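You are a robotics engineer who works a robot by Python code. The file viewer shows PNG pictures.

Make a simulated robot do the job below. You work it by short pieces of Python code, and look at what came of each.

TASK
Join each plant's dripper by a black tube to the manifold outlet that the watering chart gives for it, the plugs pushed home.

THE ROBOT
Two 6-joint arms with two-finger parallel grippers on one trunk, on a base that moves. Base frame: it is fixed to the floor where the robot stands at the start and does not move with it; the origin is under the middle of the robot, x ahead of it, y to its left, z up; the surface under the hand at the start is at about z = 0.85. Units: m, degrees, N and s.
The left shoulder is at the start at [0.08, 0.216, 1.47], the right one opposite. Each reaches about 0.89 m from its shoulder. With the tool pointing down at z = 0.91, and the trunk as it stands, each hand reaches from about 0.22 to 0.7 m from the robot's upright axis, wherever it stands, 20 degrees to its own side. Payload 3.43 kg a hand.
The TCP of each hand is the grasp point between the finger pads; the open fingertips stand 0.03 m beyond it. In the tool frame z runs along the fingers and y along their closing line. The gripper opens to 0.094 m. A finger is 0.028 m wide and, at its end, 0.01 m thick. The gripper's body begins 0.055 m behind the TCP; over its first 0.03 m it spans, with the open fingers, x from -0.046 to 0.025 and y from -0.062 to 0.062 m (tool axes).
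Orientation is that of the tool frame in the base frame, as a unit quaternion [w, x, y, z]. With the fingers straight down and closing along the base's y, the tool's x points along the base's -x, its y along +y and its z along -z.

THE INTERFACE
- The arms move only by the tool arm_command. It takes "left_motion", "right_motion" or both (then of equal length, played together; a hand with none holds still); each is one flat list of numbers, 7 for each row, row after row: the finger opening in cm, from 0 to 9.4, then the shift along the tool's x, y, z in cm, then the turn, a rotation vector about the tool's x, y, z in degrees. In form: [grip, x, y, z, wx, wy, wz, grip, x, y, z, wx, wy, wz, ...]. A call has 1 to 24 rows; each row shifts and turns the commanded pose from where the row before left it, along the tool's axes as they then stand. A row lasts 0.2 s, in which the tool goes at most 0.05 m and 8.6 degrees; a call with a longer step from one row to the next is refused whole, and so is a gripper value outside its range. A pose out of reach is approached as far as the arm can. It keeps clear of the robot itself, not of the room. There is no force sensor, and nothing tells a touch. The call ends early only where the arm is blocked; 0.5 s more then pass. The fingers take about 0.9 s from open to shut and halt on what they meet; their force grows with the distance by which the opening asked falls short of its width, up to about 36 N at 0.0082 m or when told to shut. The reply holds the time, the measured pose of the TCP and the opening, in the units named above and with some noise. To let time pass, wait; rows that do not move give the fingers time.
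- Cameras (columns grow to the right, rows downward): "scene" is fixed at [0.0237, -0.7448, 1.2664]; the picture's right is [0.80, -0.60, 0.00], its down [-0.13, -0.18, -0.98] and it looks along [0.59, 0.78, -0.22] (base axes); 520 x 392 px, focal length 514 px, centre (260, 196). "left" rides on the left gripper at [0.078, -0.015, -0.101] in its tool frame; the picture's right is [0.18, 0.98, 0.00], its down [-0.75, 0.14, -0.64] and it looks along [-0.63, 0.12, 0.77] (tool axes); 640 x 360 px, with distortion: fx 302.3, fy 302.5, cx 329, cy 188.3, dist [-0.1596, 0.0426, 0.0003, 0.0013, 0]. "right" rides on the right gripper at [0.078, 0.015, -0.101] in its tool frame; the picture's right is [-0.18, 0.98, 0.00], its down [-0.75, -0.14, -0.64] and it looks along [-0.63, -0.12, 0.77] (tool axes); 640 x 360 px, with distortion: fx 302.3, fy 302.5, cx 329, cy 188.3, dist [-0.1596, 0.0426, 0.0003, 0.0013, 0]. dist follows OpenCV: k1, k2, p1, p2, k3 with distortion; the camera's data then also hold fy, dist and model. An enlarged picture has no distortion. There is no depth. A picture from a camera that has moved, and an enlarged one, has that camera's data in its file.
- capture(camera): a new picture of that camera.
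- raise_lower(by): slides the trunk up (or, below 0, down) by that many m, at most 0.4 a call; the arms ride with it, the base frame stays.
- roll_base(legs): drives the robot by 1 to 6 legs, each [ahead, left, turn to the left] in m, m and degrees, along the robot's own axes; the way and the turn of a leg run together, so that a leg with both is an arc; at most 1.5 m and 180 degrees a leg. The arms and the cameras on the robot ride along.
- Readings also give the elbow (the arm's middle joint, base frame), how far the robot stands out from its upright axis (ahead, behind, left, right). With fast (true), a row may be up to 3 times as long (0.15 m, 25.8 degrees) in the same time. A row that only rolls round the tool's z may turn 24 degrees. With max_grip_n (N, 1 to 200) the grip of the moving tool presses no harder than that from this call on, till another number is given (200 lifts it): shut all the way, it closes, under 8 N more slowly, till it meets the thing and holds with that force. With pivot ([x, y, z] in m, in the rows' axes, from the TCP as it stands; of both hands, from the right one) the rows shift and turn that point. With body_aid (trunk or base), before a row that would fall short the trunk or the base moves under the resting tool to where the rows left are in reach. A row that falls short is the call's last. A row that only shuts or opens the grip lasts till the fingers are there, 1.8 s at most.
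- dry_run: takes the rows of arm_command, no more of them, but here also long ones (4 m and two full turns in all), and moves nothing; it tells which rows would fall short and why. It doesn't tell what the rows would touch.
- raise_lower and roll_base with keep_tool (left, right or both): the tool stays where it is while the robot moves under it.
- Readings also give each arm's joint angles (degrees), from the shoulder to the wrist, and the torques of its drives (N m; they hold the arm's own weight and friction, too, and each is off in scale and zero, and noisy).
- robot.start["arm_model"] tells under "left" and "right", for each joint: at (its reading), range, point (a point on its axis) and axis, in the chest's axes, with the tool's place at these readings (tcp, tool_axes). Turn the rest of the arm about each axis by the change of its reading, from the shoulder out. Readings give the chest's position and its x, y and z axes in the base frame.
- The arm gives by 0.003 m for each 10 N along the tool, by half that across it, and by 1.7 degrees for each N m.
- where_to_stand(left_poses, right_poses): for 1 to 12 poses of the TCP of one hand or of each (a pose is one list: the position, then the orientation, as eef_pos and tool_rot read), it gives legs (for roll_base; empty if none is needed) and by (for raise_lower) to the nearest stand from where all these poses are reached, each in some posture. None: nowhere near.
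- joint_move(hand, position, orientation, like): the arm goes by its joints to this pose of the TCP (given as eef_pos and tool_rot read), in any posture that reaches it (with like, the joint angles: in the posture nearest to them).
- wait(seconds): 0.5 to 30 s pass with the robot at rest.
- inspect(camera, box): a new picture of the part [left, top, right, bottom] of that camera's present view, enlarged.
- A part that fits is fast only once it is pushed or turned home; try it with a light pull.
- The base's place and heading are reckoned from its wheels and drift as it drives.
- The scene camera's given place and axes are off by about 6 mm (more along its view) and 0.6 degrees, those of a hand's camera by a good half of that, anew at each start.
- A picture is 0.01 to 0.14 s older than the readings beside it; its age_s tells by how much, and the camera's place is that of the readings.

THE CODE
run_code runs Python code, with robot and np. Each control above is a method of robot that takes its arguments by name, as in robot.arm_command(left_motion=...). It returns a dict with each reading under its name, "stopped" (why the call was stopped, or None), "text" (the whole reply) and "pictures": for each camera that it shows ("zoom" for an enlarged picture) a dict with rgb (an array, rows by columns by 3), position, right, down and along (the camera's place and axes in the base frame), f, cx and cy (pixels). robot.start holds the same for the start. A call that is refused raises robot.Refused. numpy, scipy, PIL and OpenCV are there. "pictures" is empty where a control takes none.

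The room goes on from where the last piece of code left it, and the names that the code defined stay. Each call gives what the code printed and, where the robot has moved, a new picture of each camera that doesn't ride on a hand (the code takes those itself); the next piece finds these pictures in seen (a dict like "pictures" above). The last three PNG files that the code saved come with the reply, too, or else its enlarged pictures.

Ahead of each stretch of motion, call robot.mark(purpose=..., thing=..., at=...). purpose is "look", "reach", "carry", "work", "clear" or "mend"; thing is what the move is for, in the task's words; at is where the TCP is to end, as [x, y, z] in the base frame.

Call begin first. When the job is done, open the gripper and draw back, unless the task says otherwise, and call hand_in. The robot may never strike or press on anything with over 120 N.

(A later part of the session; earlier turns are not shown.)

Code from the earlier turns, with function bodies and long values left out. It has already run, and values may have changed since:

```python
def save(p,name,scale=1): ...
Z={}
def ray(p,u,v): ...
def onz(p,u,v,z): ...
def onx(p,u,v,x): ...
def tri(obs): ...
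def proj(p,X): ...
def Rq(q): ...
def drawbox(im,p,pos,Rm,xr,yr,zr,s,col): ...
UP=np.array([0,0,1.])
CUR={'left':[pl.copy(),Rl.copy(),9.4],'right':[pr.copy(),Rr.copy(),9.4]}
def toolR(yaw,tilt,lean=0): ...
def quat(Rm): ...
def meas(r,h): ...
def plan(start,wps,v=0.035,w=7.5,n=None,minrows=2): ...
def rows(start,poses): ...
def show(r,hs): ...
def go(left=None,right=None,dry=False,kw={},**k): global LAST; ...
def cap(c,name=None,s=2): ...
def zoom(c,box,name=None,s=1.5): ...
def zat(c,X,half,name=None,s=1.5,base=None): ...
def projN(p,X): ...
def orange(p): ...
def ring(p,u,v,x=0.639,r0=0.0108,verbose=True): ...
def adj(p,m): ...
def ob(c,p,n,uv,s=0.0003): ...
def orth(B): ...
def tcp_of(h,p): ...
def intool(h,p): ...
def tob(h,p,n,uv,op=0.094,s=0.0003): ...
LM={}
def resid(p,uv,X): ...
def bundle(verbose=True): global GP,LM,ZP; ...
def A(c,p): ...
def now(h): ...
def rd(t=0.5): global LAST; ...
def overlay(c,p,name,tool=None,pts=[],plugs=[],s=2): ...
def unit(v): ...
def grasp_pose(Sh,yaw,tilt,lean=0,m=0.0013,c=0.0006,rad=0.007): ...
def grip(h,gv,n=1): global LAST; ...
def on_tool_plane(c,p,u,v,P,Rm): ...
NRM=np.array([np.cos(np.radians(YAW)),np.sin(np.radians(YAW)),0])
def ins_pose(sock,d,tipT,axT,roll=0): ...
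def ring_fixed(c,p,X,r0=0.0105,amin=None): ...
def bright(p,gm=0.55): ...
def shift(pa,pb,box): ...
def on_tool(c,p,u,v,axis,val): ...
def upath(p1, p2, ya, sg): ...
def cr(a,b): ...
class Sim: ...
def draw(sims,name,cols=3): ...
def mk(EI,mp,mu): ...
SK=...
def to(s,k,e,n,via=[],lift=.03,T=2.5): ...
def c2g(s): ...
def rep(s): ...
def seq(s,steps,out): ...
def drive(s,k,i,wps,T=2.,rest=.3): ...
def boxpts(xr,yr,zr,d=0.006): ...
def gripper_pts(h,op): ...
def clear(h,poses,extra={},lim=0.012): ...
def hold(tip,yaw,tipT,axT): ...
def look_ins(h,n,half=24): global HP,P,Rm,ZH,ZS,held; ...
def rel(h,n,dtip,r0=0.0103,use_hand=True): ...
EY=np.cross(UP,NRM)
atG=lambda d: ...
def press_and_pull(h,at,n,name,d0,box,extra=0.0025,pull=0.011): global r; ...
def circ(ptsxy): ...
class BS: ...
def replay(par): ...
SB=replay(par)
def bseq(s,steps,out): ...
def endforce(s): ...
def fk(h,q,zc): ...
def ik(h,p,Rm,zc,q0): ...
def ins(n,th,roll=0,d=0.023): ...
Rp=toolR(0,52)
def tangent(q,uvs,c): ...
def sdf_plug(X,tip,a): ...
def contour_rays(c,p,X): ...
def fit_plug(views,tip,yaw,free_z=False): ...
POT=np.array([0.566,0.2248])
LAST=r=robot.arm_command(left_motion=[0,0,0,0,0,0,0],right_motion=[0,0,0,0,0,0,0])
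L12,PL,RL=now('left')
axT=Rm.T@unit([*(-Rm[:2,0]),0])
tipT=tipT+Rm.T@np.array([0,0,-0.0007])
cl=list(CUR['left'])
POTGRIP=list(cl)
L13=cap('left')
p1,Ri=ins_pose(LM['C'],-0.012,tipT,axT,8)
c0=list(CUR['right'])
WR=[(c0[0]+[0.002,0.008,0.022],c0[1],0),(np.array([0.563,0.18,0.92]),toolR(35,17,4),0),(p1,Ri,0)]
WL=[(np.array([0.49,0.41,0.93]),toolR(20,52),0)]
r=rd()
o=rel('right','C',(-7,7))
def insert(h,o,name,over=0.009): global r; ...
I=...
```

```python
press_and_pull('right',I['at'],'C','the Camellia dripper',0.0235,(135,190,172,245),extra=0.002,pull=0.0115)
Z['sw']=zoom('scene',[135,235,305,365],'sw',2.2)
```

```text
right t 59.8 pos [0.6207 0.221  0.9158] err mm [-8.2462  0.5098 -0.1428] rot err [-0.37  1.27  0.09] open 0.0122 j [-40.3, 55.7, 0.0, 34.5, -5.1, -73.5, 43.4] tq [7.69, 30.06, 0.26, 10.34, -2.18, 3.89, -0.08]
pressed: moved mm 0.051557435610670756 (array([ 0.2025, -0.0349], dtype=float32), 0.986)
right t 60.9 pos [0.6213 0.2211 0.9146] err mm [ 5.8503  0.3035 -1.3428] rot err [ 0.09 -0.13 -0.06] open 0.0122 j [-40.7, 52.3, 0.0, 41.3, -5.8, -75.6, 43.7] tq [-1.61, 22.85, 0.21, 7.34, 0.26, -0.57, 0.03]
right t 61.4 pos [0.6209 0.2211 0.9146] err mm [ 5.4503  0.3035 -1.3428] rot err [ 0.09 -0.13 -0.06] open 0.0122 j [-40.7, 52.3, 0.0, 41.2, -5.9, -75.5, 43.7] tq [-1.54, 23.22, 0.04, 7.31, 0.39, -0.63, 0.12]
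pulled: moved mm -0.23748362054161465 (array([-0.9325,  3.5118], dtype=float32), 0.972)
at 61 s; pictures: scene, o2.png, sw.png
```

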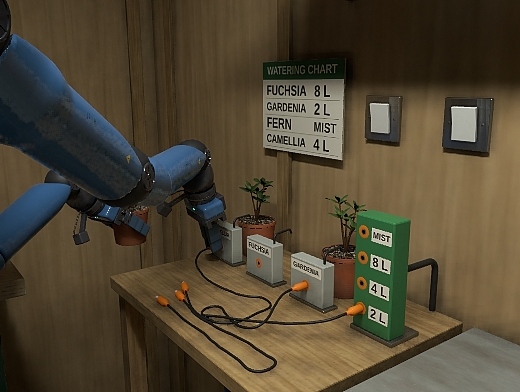

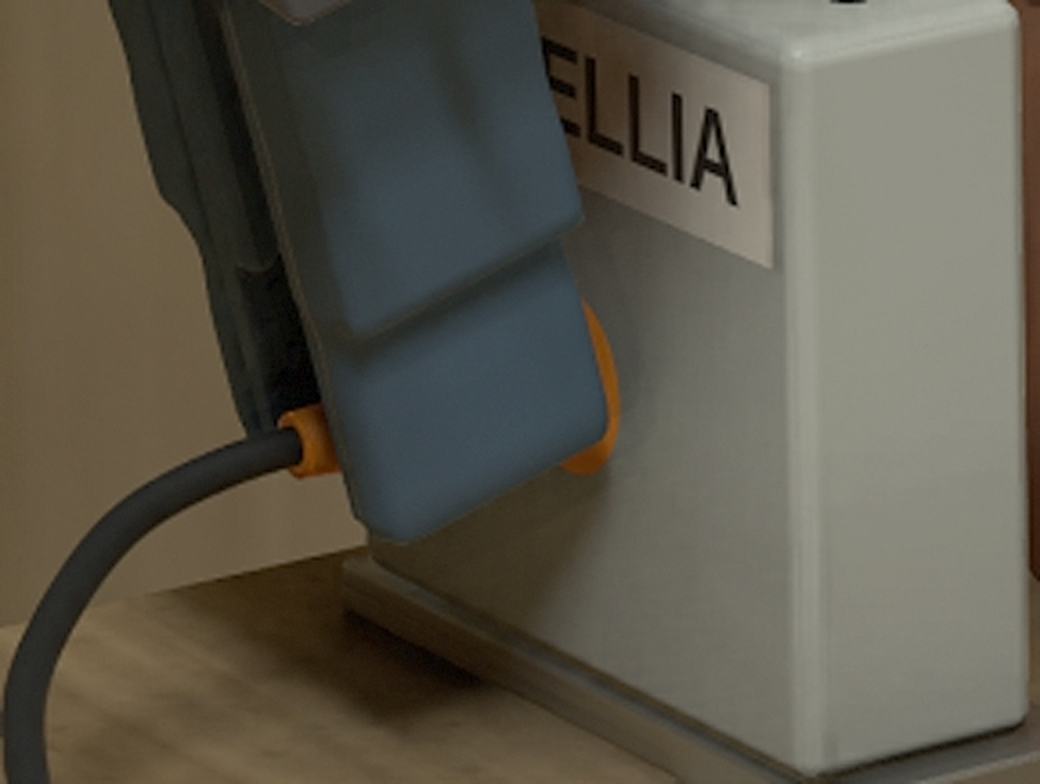

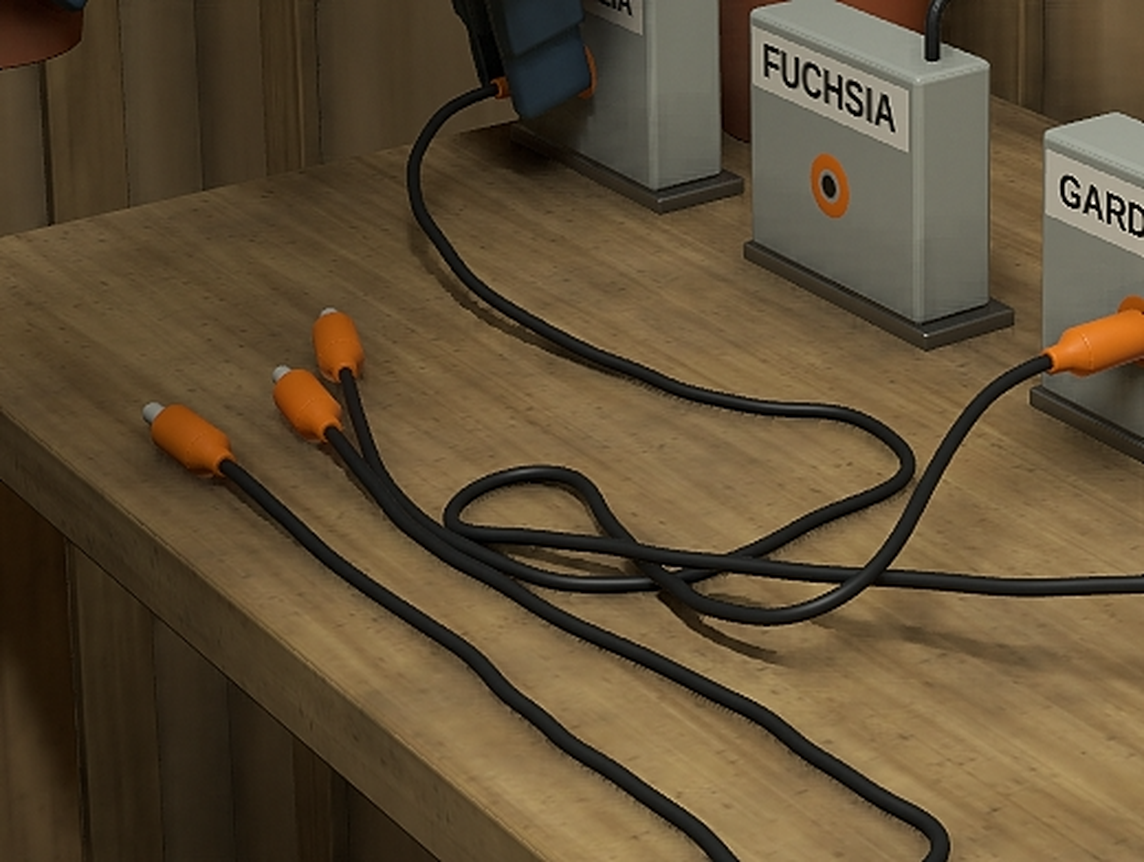

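```python
Z['s15']=zoom('scene',[145,270,205,315]);q=A('scene',Z['sw'])
FP={}
for n,t_,r_ in [('B1',(328,314),(345,374)),('A2',(280,373),(333,433)),('A1',(150,410),(227,466))]:
    a,b=onz(q,t_[0]/2.2,t_[1]/2.2,.8565),onz(q,r_[0]/2.2,r_[1]/2.2,.8565);yw=np.degrees(np.arctan2(*(a-b)[1::-1]));FP[n]=(b+unit(a-b)*.0484,unit(a-b),yw);print(n,FP[n])
overlay('scene',Z['s15'],'o2',plugs=[v[:2] for v in FP.values()])
print('B tail',[onz(q,u/2.2,v/2.2,z)[:2] for u,v,z in [(460,100,.886),(415,170,.875),(450,255,.864),(560,338,.855),(700,397,.8523),(905,460,.8523),(700,570,.8523),(520,575,.8523)]])
SB2=bseq(SB,['B2C'],[])
out=[]
for nm,w in {'low':[(np.array([0,0,.05]),None),((.55,0.0,.97),40),((.6,-.215,.945),0),(SK['4L'],0)],
             'high':[(np.array([0.01,0.01,.1]),None),((.56,.1,1.04),45),((.58,-.1,1.02),0),((.6,-.215,.945),0),(SK['4L'],0)]}.items():
    s=SB2.copy().move({(1,0):w},T=3);out+=[(nm,s.one(i)) for i in range(4)];print(nm,endforce(s)[1],s.pose(0,1)[0][:,:2].round(3).tolist())
draw(out,'sim',4)
```

```text
B1 (array([0.5031, 0.1508, 0.8565]), array([0.393 , 0.9195, 0.    ]), np.float64(66.86019234255042))
A2 (array([0.469 , 0.1186, 0.8565]), array([0.18  , 0.9837, 0.    ]), np.float64(79.63117067875181))
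A1 (array([0.426 , 0.1183, 0.8565]), array([0.0062, 1.    , 0.    ]), np.float64(89.64359594633375))
B tail [array([0.5999, 0.2294]), array([0.5667, 0.2041]), array([0.5498, 0.1541]), array([0.5518, 0.0926]), array([0.5635, 0.034 ]), array([ 0.5839, -0.0385]), array([ 0.4984, -0.0585]), array([ 0.4592, -0.0313])]
B2C
    A1 (0.43,0.10|89) (0.43,0.10|89) (0.43,0.10|89) (0.43,0.10|90) (0.43,0.10|89) (0.43,0.10|90)
    A2 (0.46,0.10|91) (0.46,0.10|88) (0.47,0.10|86) (0.47,0.10|84) (0.46,0.10|90) (0.46,0.10|86)
    B1 (0.48,0.24|84) (0.46,0.20|96) (0.50,0.15|75) (0.50,0.16|74) (0.49,0.27|84) (0.48,0.17|85)

low [0.04 0.06 0.11 0.05 0.05 0.07] [[0.462, 0.104], [0.46, 0.105], [0.469, 0.104], [0.467, 0.104], [0.461, 0.104], [0.462, 0.104]]
high [0.01 0.04 0.05 0.05 0.04 0.05] [[0.462, 0.105], [0.46, 0.105], [0.469, 0.104], [0.467, 0.104], [0.465, 0.104], [0.463, 0.104]]
at 61 s; pictures: o2.png, sim.png
```

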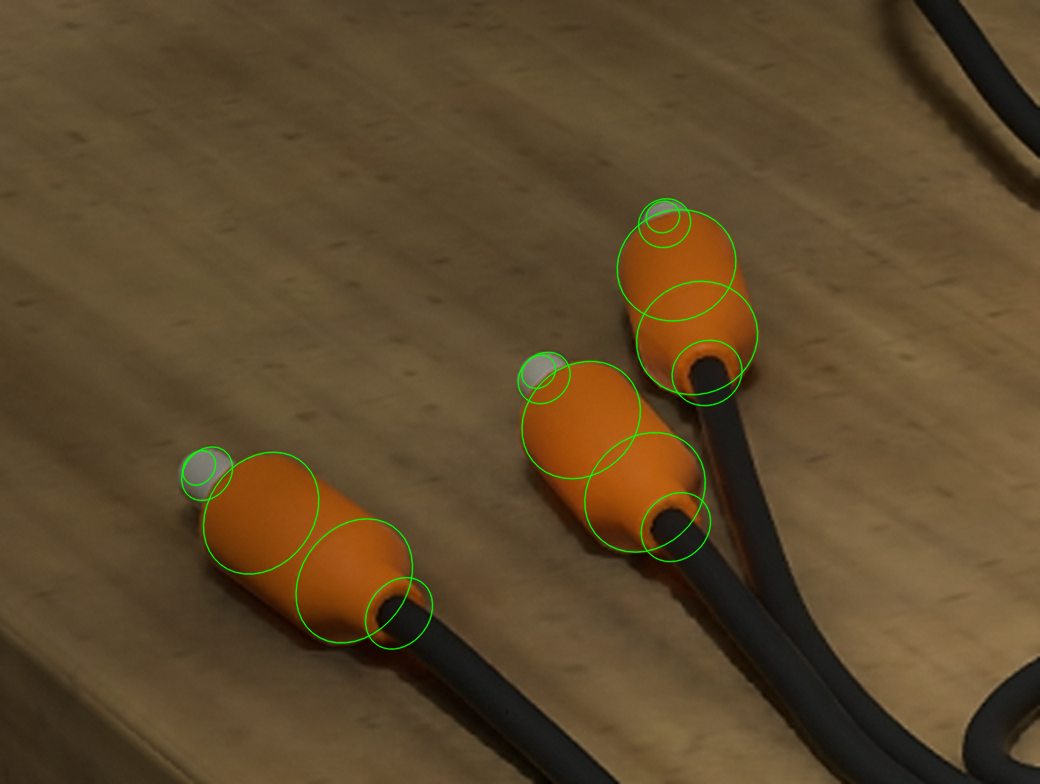

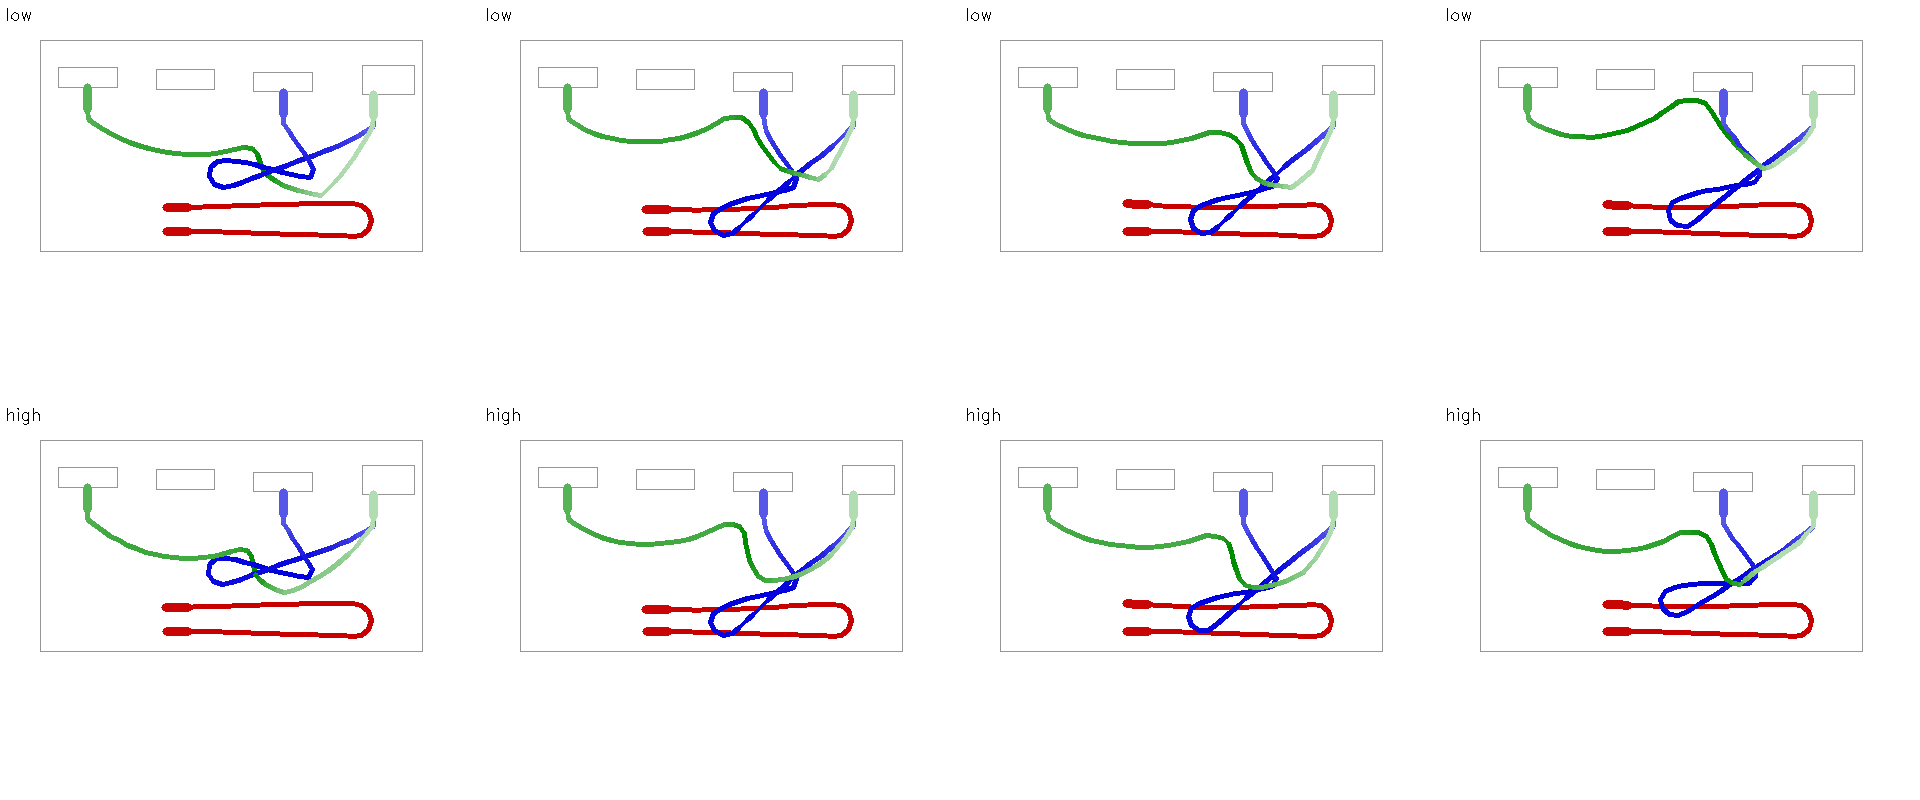

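```python
c0=list(CUR['right']);neutral=[c0[0]+NRM*0.004,c0[1],2.4]
tB,aB,yB=FP['B1'];gB,RB=grasp_pose(tB-aB*.0145,yB,23,m=0.001)
WR=[(neutral[0]+[-0.016,-0.003,0.026],c0[1],2.4),(np.array([0.545,0.165,0.94]),toolR(35,20,3),2.2),(gB+[0,0,0.028],RB,2.1)]
clear('right',plan(neutral,WR),{'plugC':[.585,.218,.882,.647,.233,.896]})
robot.mark(purpose='clear',thing='plug in the Camellia dripper',at=[float(x) for x in WR[0][0]])
r=go(right=[tuple(neutral)],n=1);r=grip('right',2.4)
robot.mark(purpose='reach',thing='other plug of the second tube',at=[float(x) for x in gB])
r=go(right=WR);r=rd();show(r,['right'])
R16,P,Rm=now('right');save(R16,'r16.png',2)
Z['r16p']=zoom('right',[280,40,420,160]);tB,aB,yB=fit_plug([('right',Z['r16p'])],tB,yB);t2,a2,y2=fit_plug([('right',Z['r16p'])],FP['A2'][0],FP['A2'][2])
overlay('right',bright(Z['r16p'],.8),'o1',(P,Rm,r['right_opening']),plugs=[(tB,aB),(t2,a2)])
print('A2 tip along/across B1',(t2-tB)@aB,(t2-tB)@np.cross(UP,aB))
Z['l16']=zoom('left',[0,20,200,200],'l16',2)
```

```text
clearances {('fingers', 'plugC'): (6.6, 0)} of 12
right t 62.6 pos [0.6207 0.2214 0.9165] err mm [1.2514 0.6943 0.5572] rot err [-0.03 -0.12 -0.07] open 0.0243 j [-40.6, 53.0, 0.0, 40.1, -5.8, -75.1, 43.7] tq [0.45, 22.9, 0.18, 7.3, -0.01, 0.28, -0.06]
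right t 62.9 pos [0.6207 0.2212 0.9166] err mm [1.2514 0.4943 0.6572] rot err [-0.03 -0.12 -0.07] open 0.0243 j [-40.6, 52.9, 0.0, 40.1, -5.8, -75.1, 43.7] tq [0.48, 23.54, -0.06, 7.23, -0.03, 0.34, 0.0]
right t 66.3 pos [0.4877 0.1142 0.9116] err mm [ 0.1118 -0.3508  1.2153] rot err [ 0.   -0.26  0.28] open 0.0218 j [-34.3, 19.1, 0.0, 97.7, 12.2, -96.9, -29.3] tq [0.25, 14.21, 0.24, 7.13, 0.24, 0.34, -0.03]
right t 66.8 pos [0.4878 0.1141 0.9116] err mm [ 0.2118 -0.4508  1.2153] rot err [ 0.   -0.26  0.28] open 0.0218 j [-34.3, 19.1, 0.0, 97.7, 12.2, -96.9, -29.3] tq [-0.05, 14.61, 0.22, 6.87, 0.23, 0.37, -0.01]
right now [0.4888 0.1149 0.9089] err [ 1.16  0.37 -1.5 ] [-0.08 -0.28  0.15]
plug tip [0.5036 0.1502 0.8565] yaw 67.0 pitch 0.0 inliers 0.87
plug tip [0.4695 0.1194 0.8565] yaw 79.9 pitch 0.0 inliers 1.0
A2 tip along/across B1 -0.0417439093438856 0.019279796329416152
at 67 s; pictures: scene, r16.png, o1.png, l16.png
```

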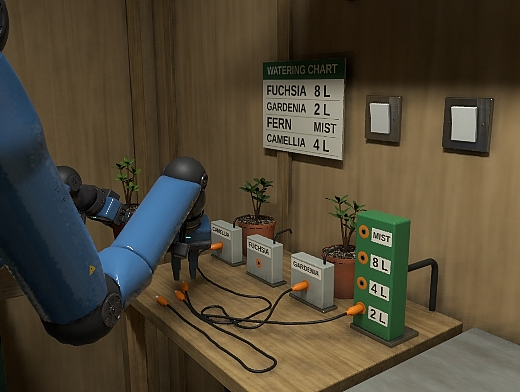

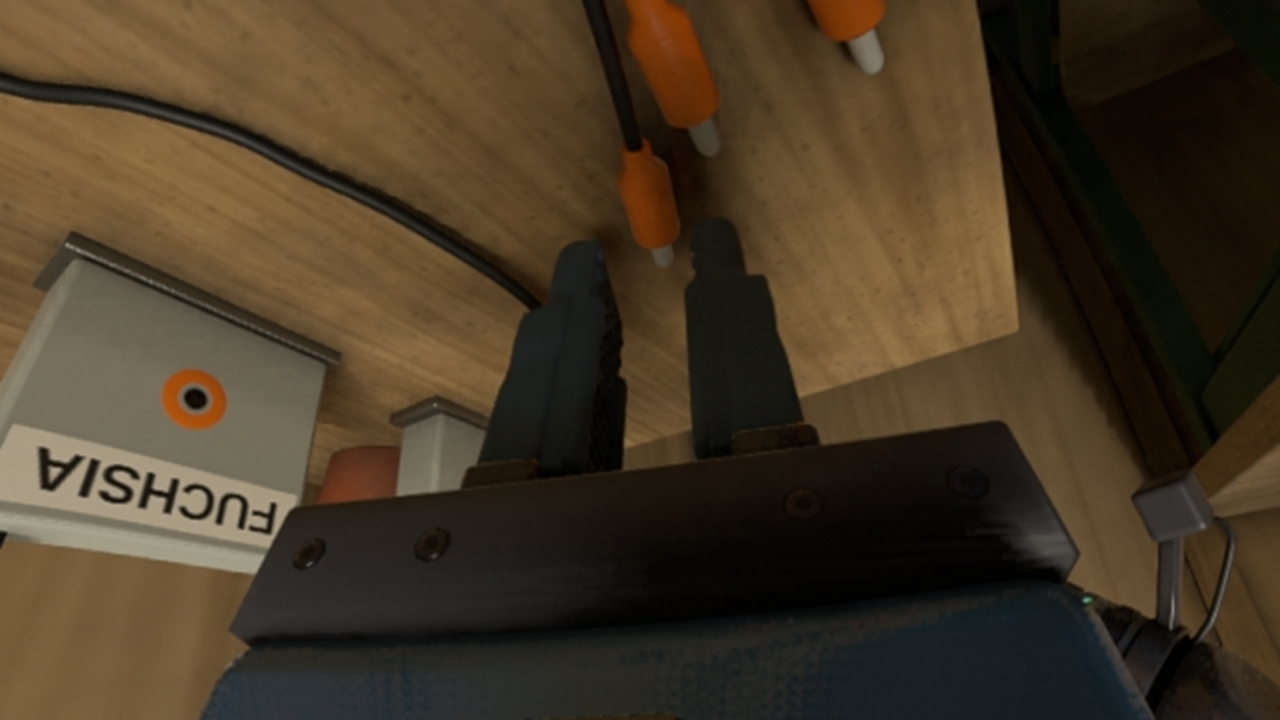

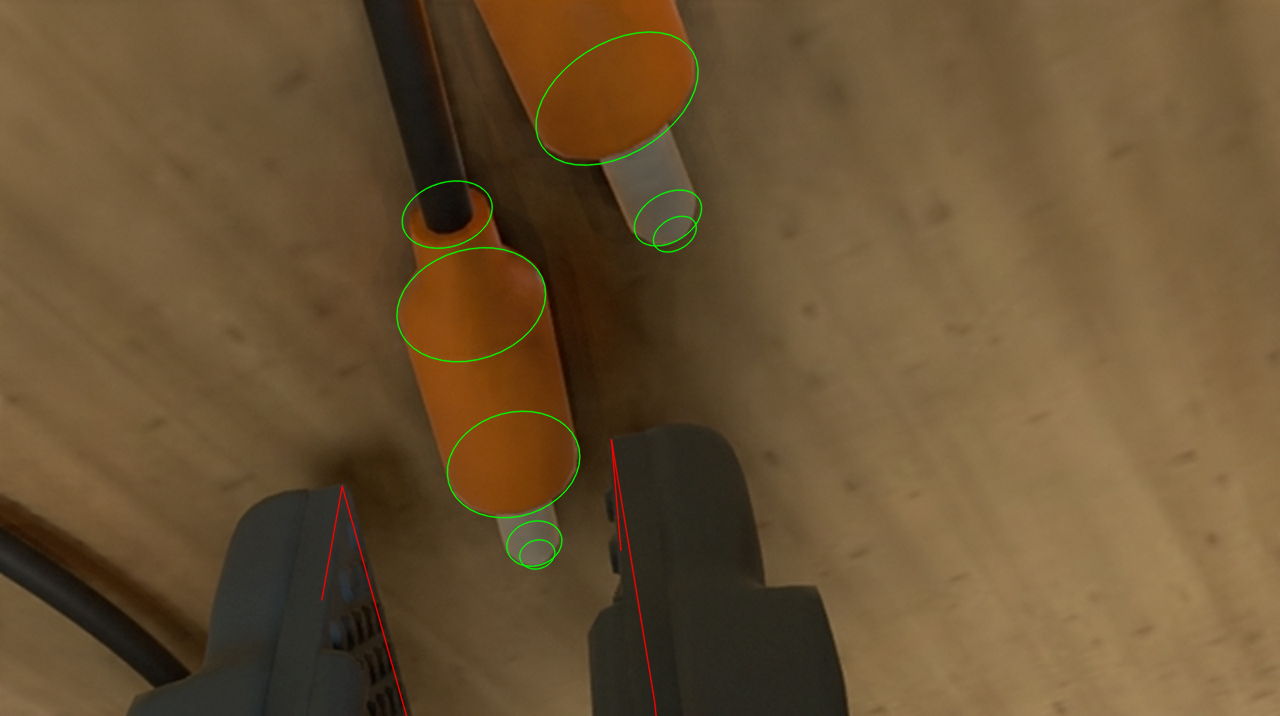

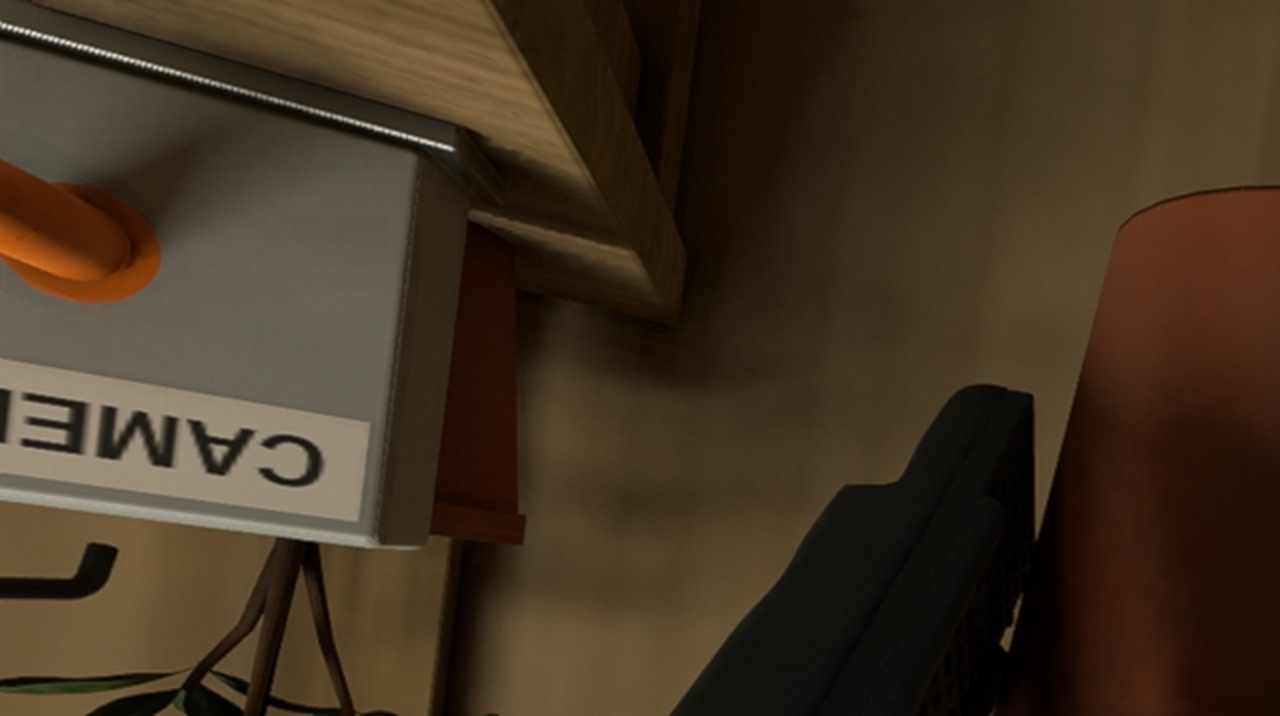

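```python
gB,RB=grasp_pose(tB-aB*.0145,yB,23,m=0.0013);eR=P-CUR['right'][0];eR[2]=0.0003;gB=gB-eR-np.cross(UP,aB)*0.0005
dP=np.array([0.541-POT[0],0.248-POT[1],0]);pT=POTGRIP[0]+dP-[0,0,0.0006];print(np.linalg.norm(dP))
WL=[(pT+[-0.004,0.02,0.02],toolR(2,52),0),(pT+[0,0,0.006],Rp,0)]
WR=[(gB+aB*.0035+[0,0,0.012],RB,2.05),(gB+aB*.003+[0,0,0.001],RB,2.0),(gB,RB,1.9)]
robot.mark(purpose='carry',thing='pot back to its place (left hand); the right hand takes the plug of the second tube',at=[float(x) for x in pT])
r=go(left=WL,right=WR,v=0.022)
r=go(left=[(pT,Rp,0)],v=0.003)
show(r,['right'])
L17,PL,RL=now('left');save(bright(L17,.75),'l17.png',2)
R17,P,Rm=now('right');Z['r17p']=zoom('right',[270,65,410,195]);overlay('right',bright(Z['r17p'],.7),'o1',(P,Rm,r['right_opening']),plugs=[(tB,aB),(t2,a2)])
```

```text
0.034106304402558706
left t 69.7 pos [0.5191 0.2478 0.9041] err mm [-3.2597  0.9956 -0.7698] rot err [-0.26 -0.1   0.  ] open 0.0875 j [6.5, -10.7, 0.0, 120.7, 6.2, -58.2, -7.0] tq [0.81, 9.02, 1.3, 11.65, 0.06, 2.15, -0.06]
right t 69.7 pos [0.4888 0.1127 0.8839] err mm [ 1.498  -0.3622  1.8153] rot err [ 0.06 -0.06 -0.03] open 0.0192 j [-34.0, 17.9, 0.0, 94.3, 12.3, -92.4, -30.3] tq [0.27, 13.96, 0.19, 6.56, 0.0, 0.22, -0.05]
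left t 70.8 pos [0.5211 0.2461 0.9003] err mm [-1.2597 -0.7044  1.4302] rot err [-0.2  -0.1   0.16] open 0.0875 j [6.4, -10.8, 0.0, 119.8, 6.1, -57.1, -7.1] tq [1.24, 8.62, 1.31, 11.42, 0.13, 2.06, -0.08]
right t 70.8 pos [0.4888 0.1127 0.8839] err mm [ 1.498  -0.3622  1.8153] rot err [ 0.06 -0.06 -0.03] open 0.0192 j [-34.0, 17.9, 0.0, 94.3, 12.3, -92.4, -30.3] tq [0.31, 13.66, -0.05, 6.72, 0.05, 0.29, -0.06]
left now [0.5219 0.2467 0.8995] err [-0.43 -0.11  0.67] [-0.33 -0.37  0.18]
right now [0.4888 0.1145 0.882 ] err [ 1.54  1.4  -0.12] [ 0.   -0.03  0.01]
at 71 s; pictures: scene, l17.png, o1.png
```

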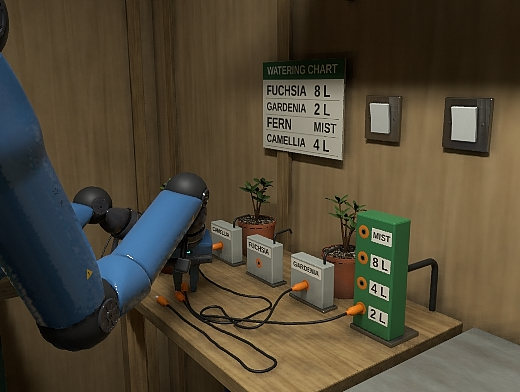

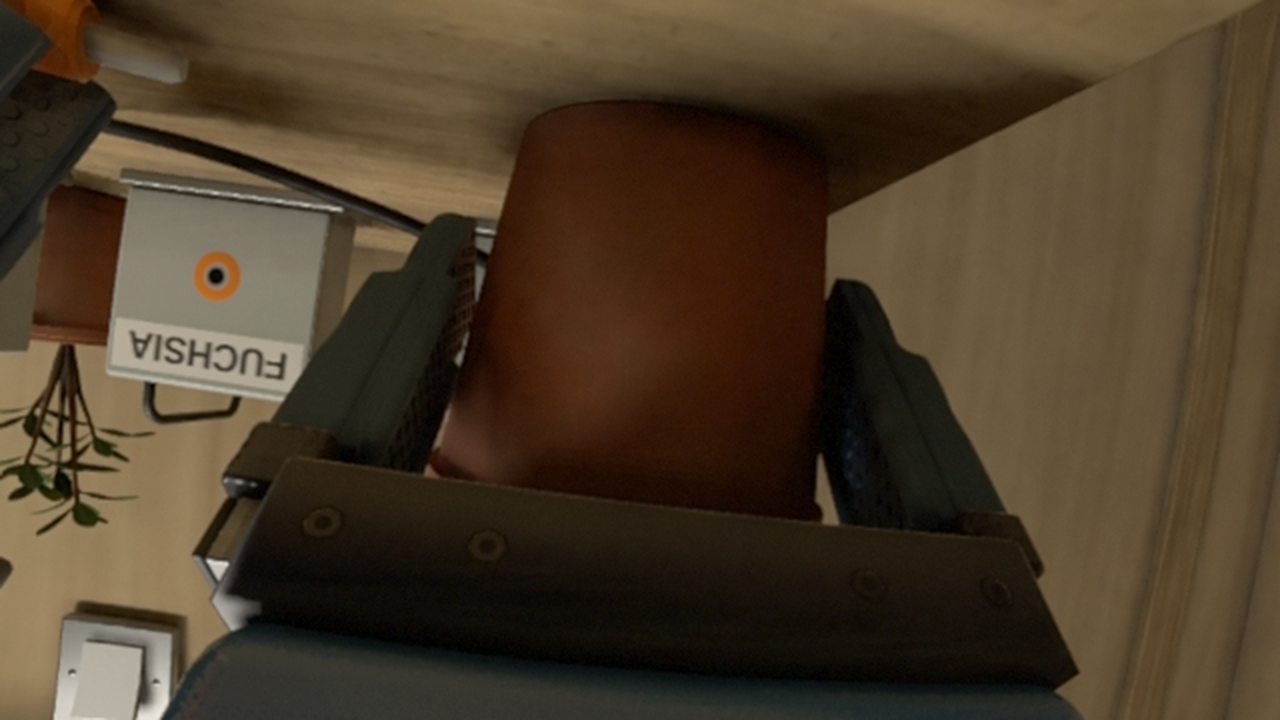

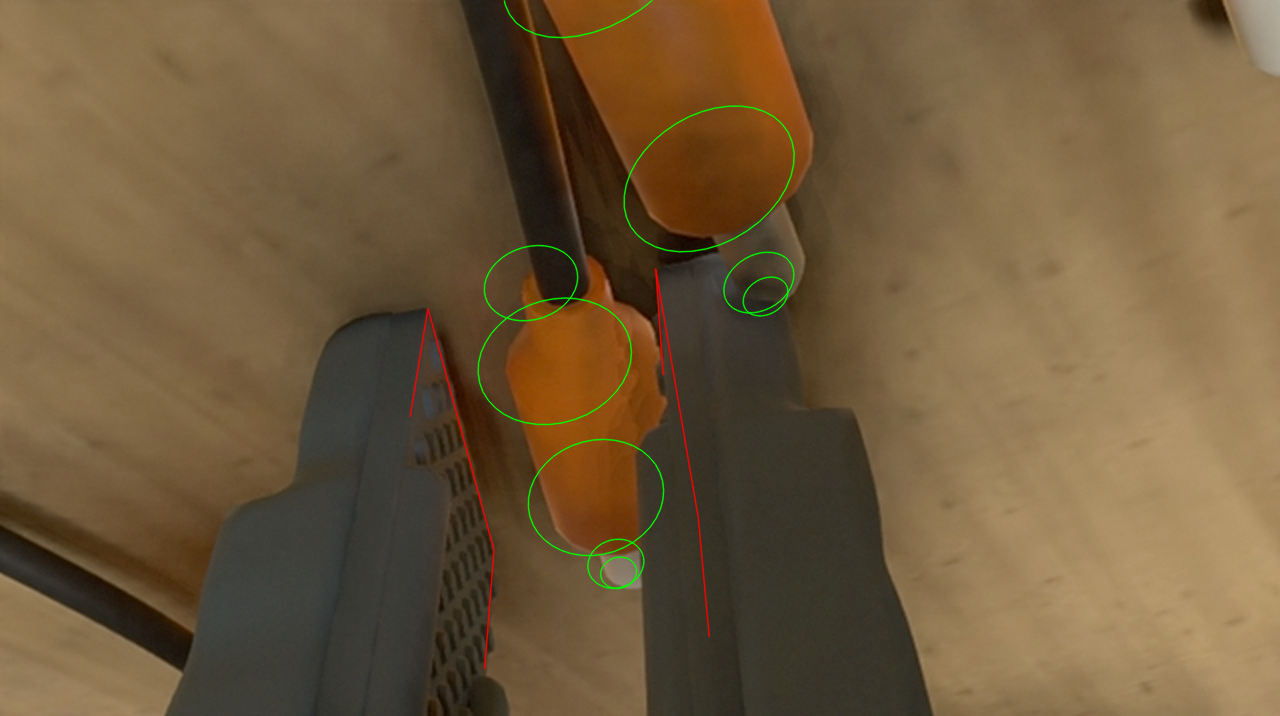

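```python
cl=CUR['left']
r=go(left=[(cl[0]-[0,0,0.0016],Rp,0)],right=[(CUR['right'][0],RB,0)],n=2)
robot.mark(purpose='clear',thing='pot set down',at=[0.44,0.26,0.97])
LAST=r=robot.arm_command(left_motion=[9.4,0,0,0,0,0,0],right_motion=[0,0,0,0,0,0,0]);CUR['left'][2]=9.4
r=rd();show(r,['left','right'])
L18,PL,RL=now('left');save(bright(L18,.75),'l17.png',2)
R18,P,Rm=now('right');op=r['right_opening']
axT=Rm.T@unit([*(-Rm[:2,0]),0]);tipT=Rm.T@(tB-P-[0,0,0.0008]);tipT[1]=0;print(tipT,axT)
Z['r18p']=zoom('right',[280,95,380,185]);overlay('right',bright(Z['r18p'],.65),'o1',(P,Rm,op),plugs=[(P+Rm@tipT,Rm@axT)])
Z['l18p']=zat('left',tB-aB*.02,70,base=L18);overlay('left',bright(Z['l18p'],.65),'o2',(P,Rm,op),plugs=[(P+Rm@tipT,Rm@axT)])
```

```text
left t 71.7 pos [0.5214 0.2463 0.8999] err mm [-0.9597 -0.5044  2.6302] rot err [-0.15 -0.57  0.05] open 0.0875 j [6.4, -10.9, 0.0, 119.6, 6.1, -56.5, -7.1] tq [0.94, 6.2, 1.24, 9.1, 0.09, 1.04, -0.02]
right t 71.7 pos [0.4885 0.1124 0.8823] err mm [ 1.198  -0.6622  0.2153] rot err [-0.02  0.02  0.07] open 0.0124 j [-34.1, 17.8, 0.0, 94.4, 12.2, -92.5, -30.3] tq [-0.85, 13.9, 0.14, 6.28, 0.41, 0.25, 0.03]
left t 73.6 pos [0.5225 0.2474 0.8979] err mm [0.1403 0.5956 0.6302] rot err [-0.15 -0.21  0.05] open 0.0942 j [6.4, -10.7, 0.0, 119.4, 6.0, -57.0, -7.1] tq [0.76, 6.02, 1.32, 8.52, -0.07, 1.01, -0.06]
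right t 73.6 pos [0.4889 0.1139 0.882 ] err mm [ 1.598   0.8378 -0.0847] rot err [-0.02  0.02  0.07] open 0.0124 j [-34.0, 18.0, 0.0, 94.1, 12.3, -92.4, -30.3] tq [0.02, 14.06, 0.1, 6.7, 0.24, 0.33, -0.01]
left now [0.5239 0.246  0.8979] err [ 1.58 -0.83  0.61] [-0.11 -0.19  0.13]
right now [0.4891 0.1144 0.8819] err [ 1.75  1.36 -0.17] [-0.02 -0.01 -0.01]
[-0.0253  0.      0.0392] [-0.9206  0.0001  0.3905]
at 74 s; pictures: scene, l17.png, o1.png, o2.png
```

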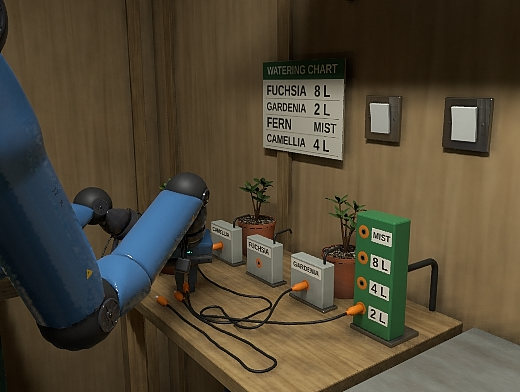

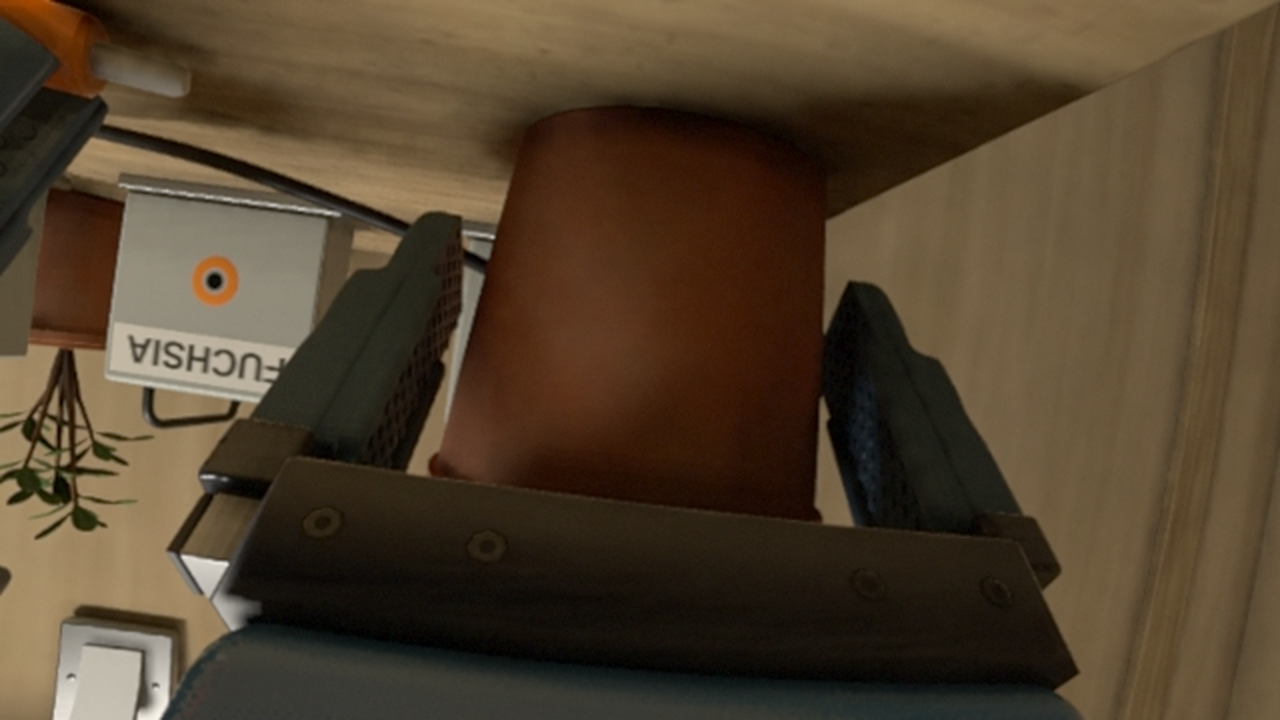

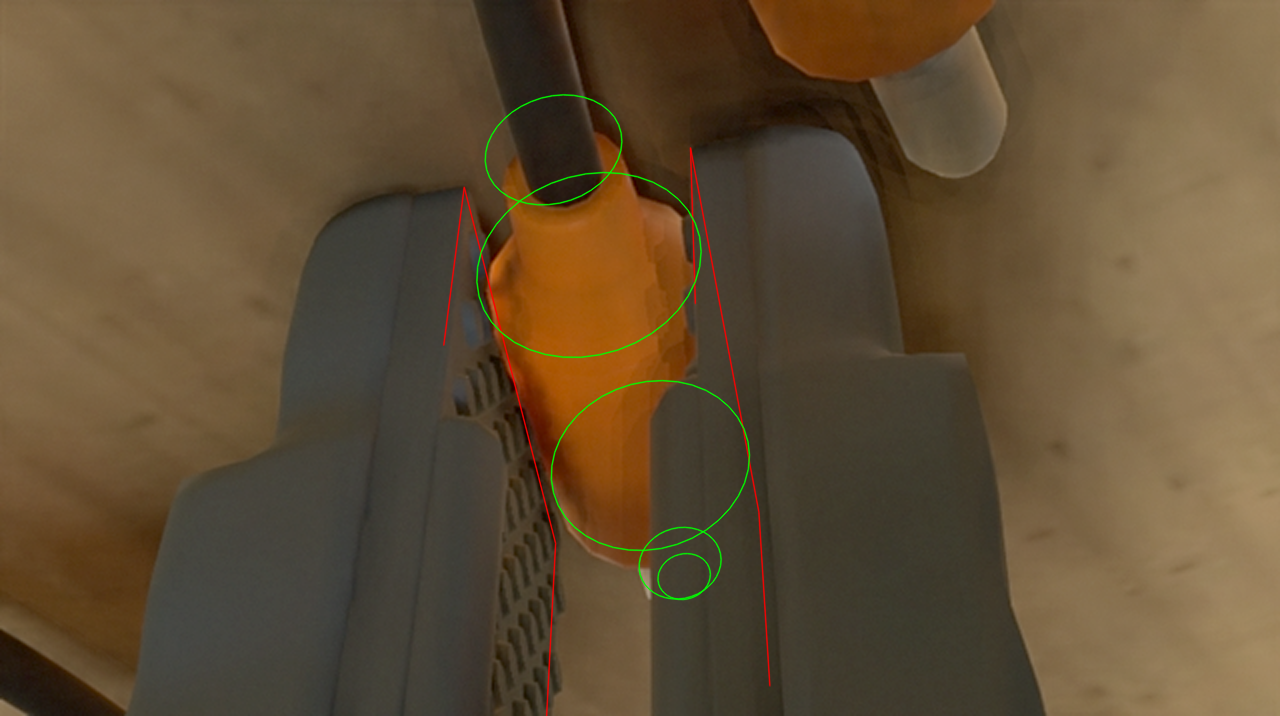

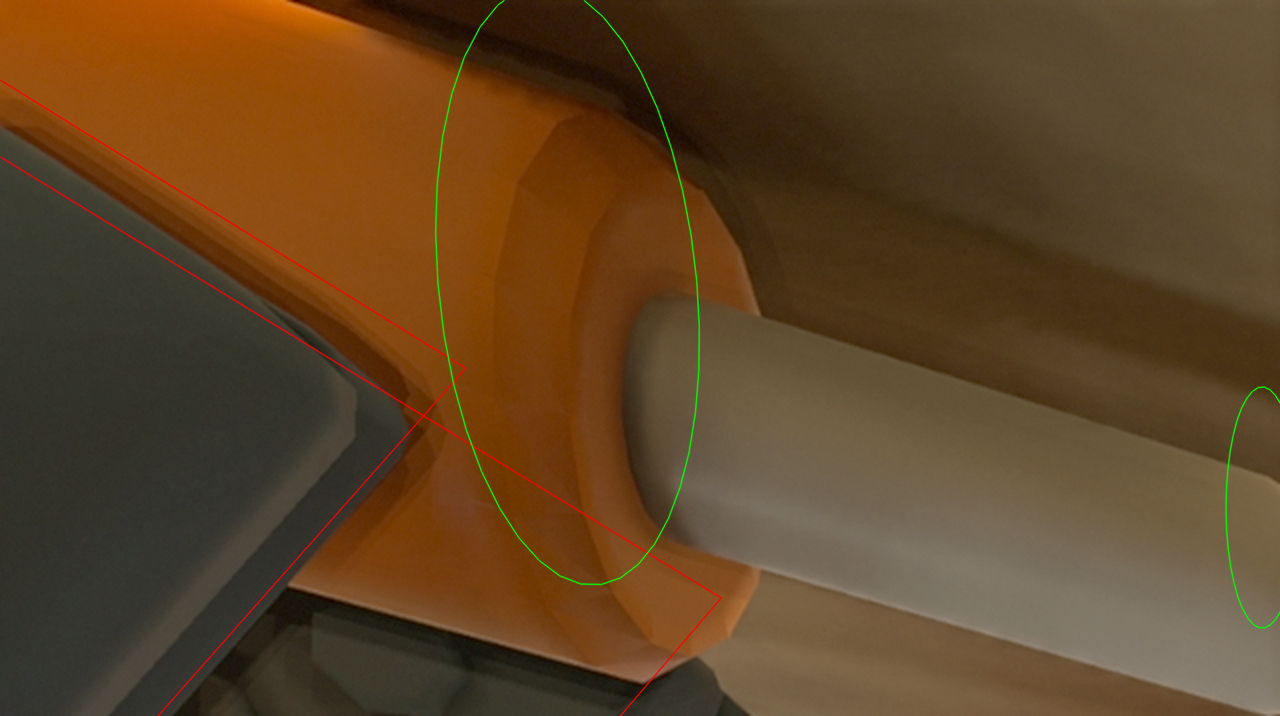

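```python
tipT=tipT+axT*0.0026+Rm.T@np.array([0,0,0.0002])
p1,Ri=ins_pose(LM['4L'],-0.012,tipT,axT)
c0=list(CUR['right']);cl=list(CUR['left'])
WR=[(c0[0]+[0.006,0.002,0.05],c0[1],0),(np.array([0.535,0.05,1.01]),toolR(40,23),0),(np.array([0.565,-0.12,1.005]),toolR(8,23),0),(p1+[-0.004,0.008,0.006],Ri,0),(p1,Ri,0)]
WL=[(cl[0]-Rp[:,2]*0.075,Rp,9.4),(np.array([0.45,0.30,0.96]),toolR(10,52),9.4),(np.array([0.45,0.36,0.97]),toolR(20,52),9.4)]
potbox={'pot':[.494,.201,.85,.588,.295,.934],'plant':[.49,.197,.975,.592,.30,1.07]}
clear('right',plan(c0,WR),potbox)
r=go(left=WL,right=WR,dry=True,v=0.03)
if 'every row' in r['text']:
    robot.mark(purpose='carry',thing='other plug of the second tube to the 4 L outlet',at=[float(x) for x in p1])
    r=go(left=WL,right=WR,v=0.03);r=rd();show(r,['left','right'])
    Z['sw']=zoom('scene',[130,170,410,392],'sw',2.2)
    look_ins('right','4L')
```

```text
clearances {} of 14
16 rows: every row is in reach
left t 77.2 pos [0.4513 0.3602 0.9688] err mm [ 1.3  0.2 -1.2] rot err [-0.21 -0.07 -0.11] open 0.0942 j [22.3, -14.3, 0.0, 136.2, 2.0, -69.9, -2.0] tq [0.31, 3.99, 1.38, 8.18, -0.21, 1.1, 0.0]
right t 77.2 pos [ 0.5849 -0.2124  0.9627] err mm [ 1.2563  1.5724 -1.5246] rot err [0.14 0.03 0.04] open 0.0123 j [-0.5, 18.6, 0.0, 108.9, -0.5, -104.6, 1.5] tq [0.04, 14.86, 0.03, 6.76, -0.09, 0.4, -0.05]
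left t 77.8 pos [0.4511 0.3601 0.9694] err mm [ 1.1  0.1 -0.6] rot err [-0.21 -0.07 -0.11] open 0.0942 j [22.3, -14.2, 0.0, 136.3, 2.0, -70.0, -2.0] tq [0.69, 4.89, 1.27, 8.19, -0.13, 1.03, -0.07]
right t 77.8 pos [ 0.5849 -0.2121  0.963 ] err mm [ 1.2563  1.8724 -1.2246] rot err [0.14 0.03 0.04] open 0.0123 j [-0.6, 18.6, 0.0, 109.0, -0.6, -104.6, 1.5] tq [0.14, 14.69, 0.11, 6.67, -0.01, 0.47, 0.02]
right now [ 0.585  -0.2114  0.9625] err [ 1.33  2.62 -1.73] [ 0.13  0.09 -0.04]
tip-ring [-10.7052   2.9209  -1.7918]
at 78 s; pictures: scene, sw.png, o2.png, o1.png
```

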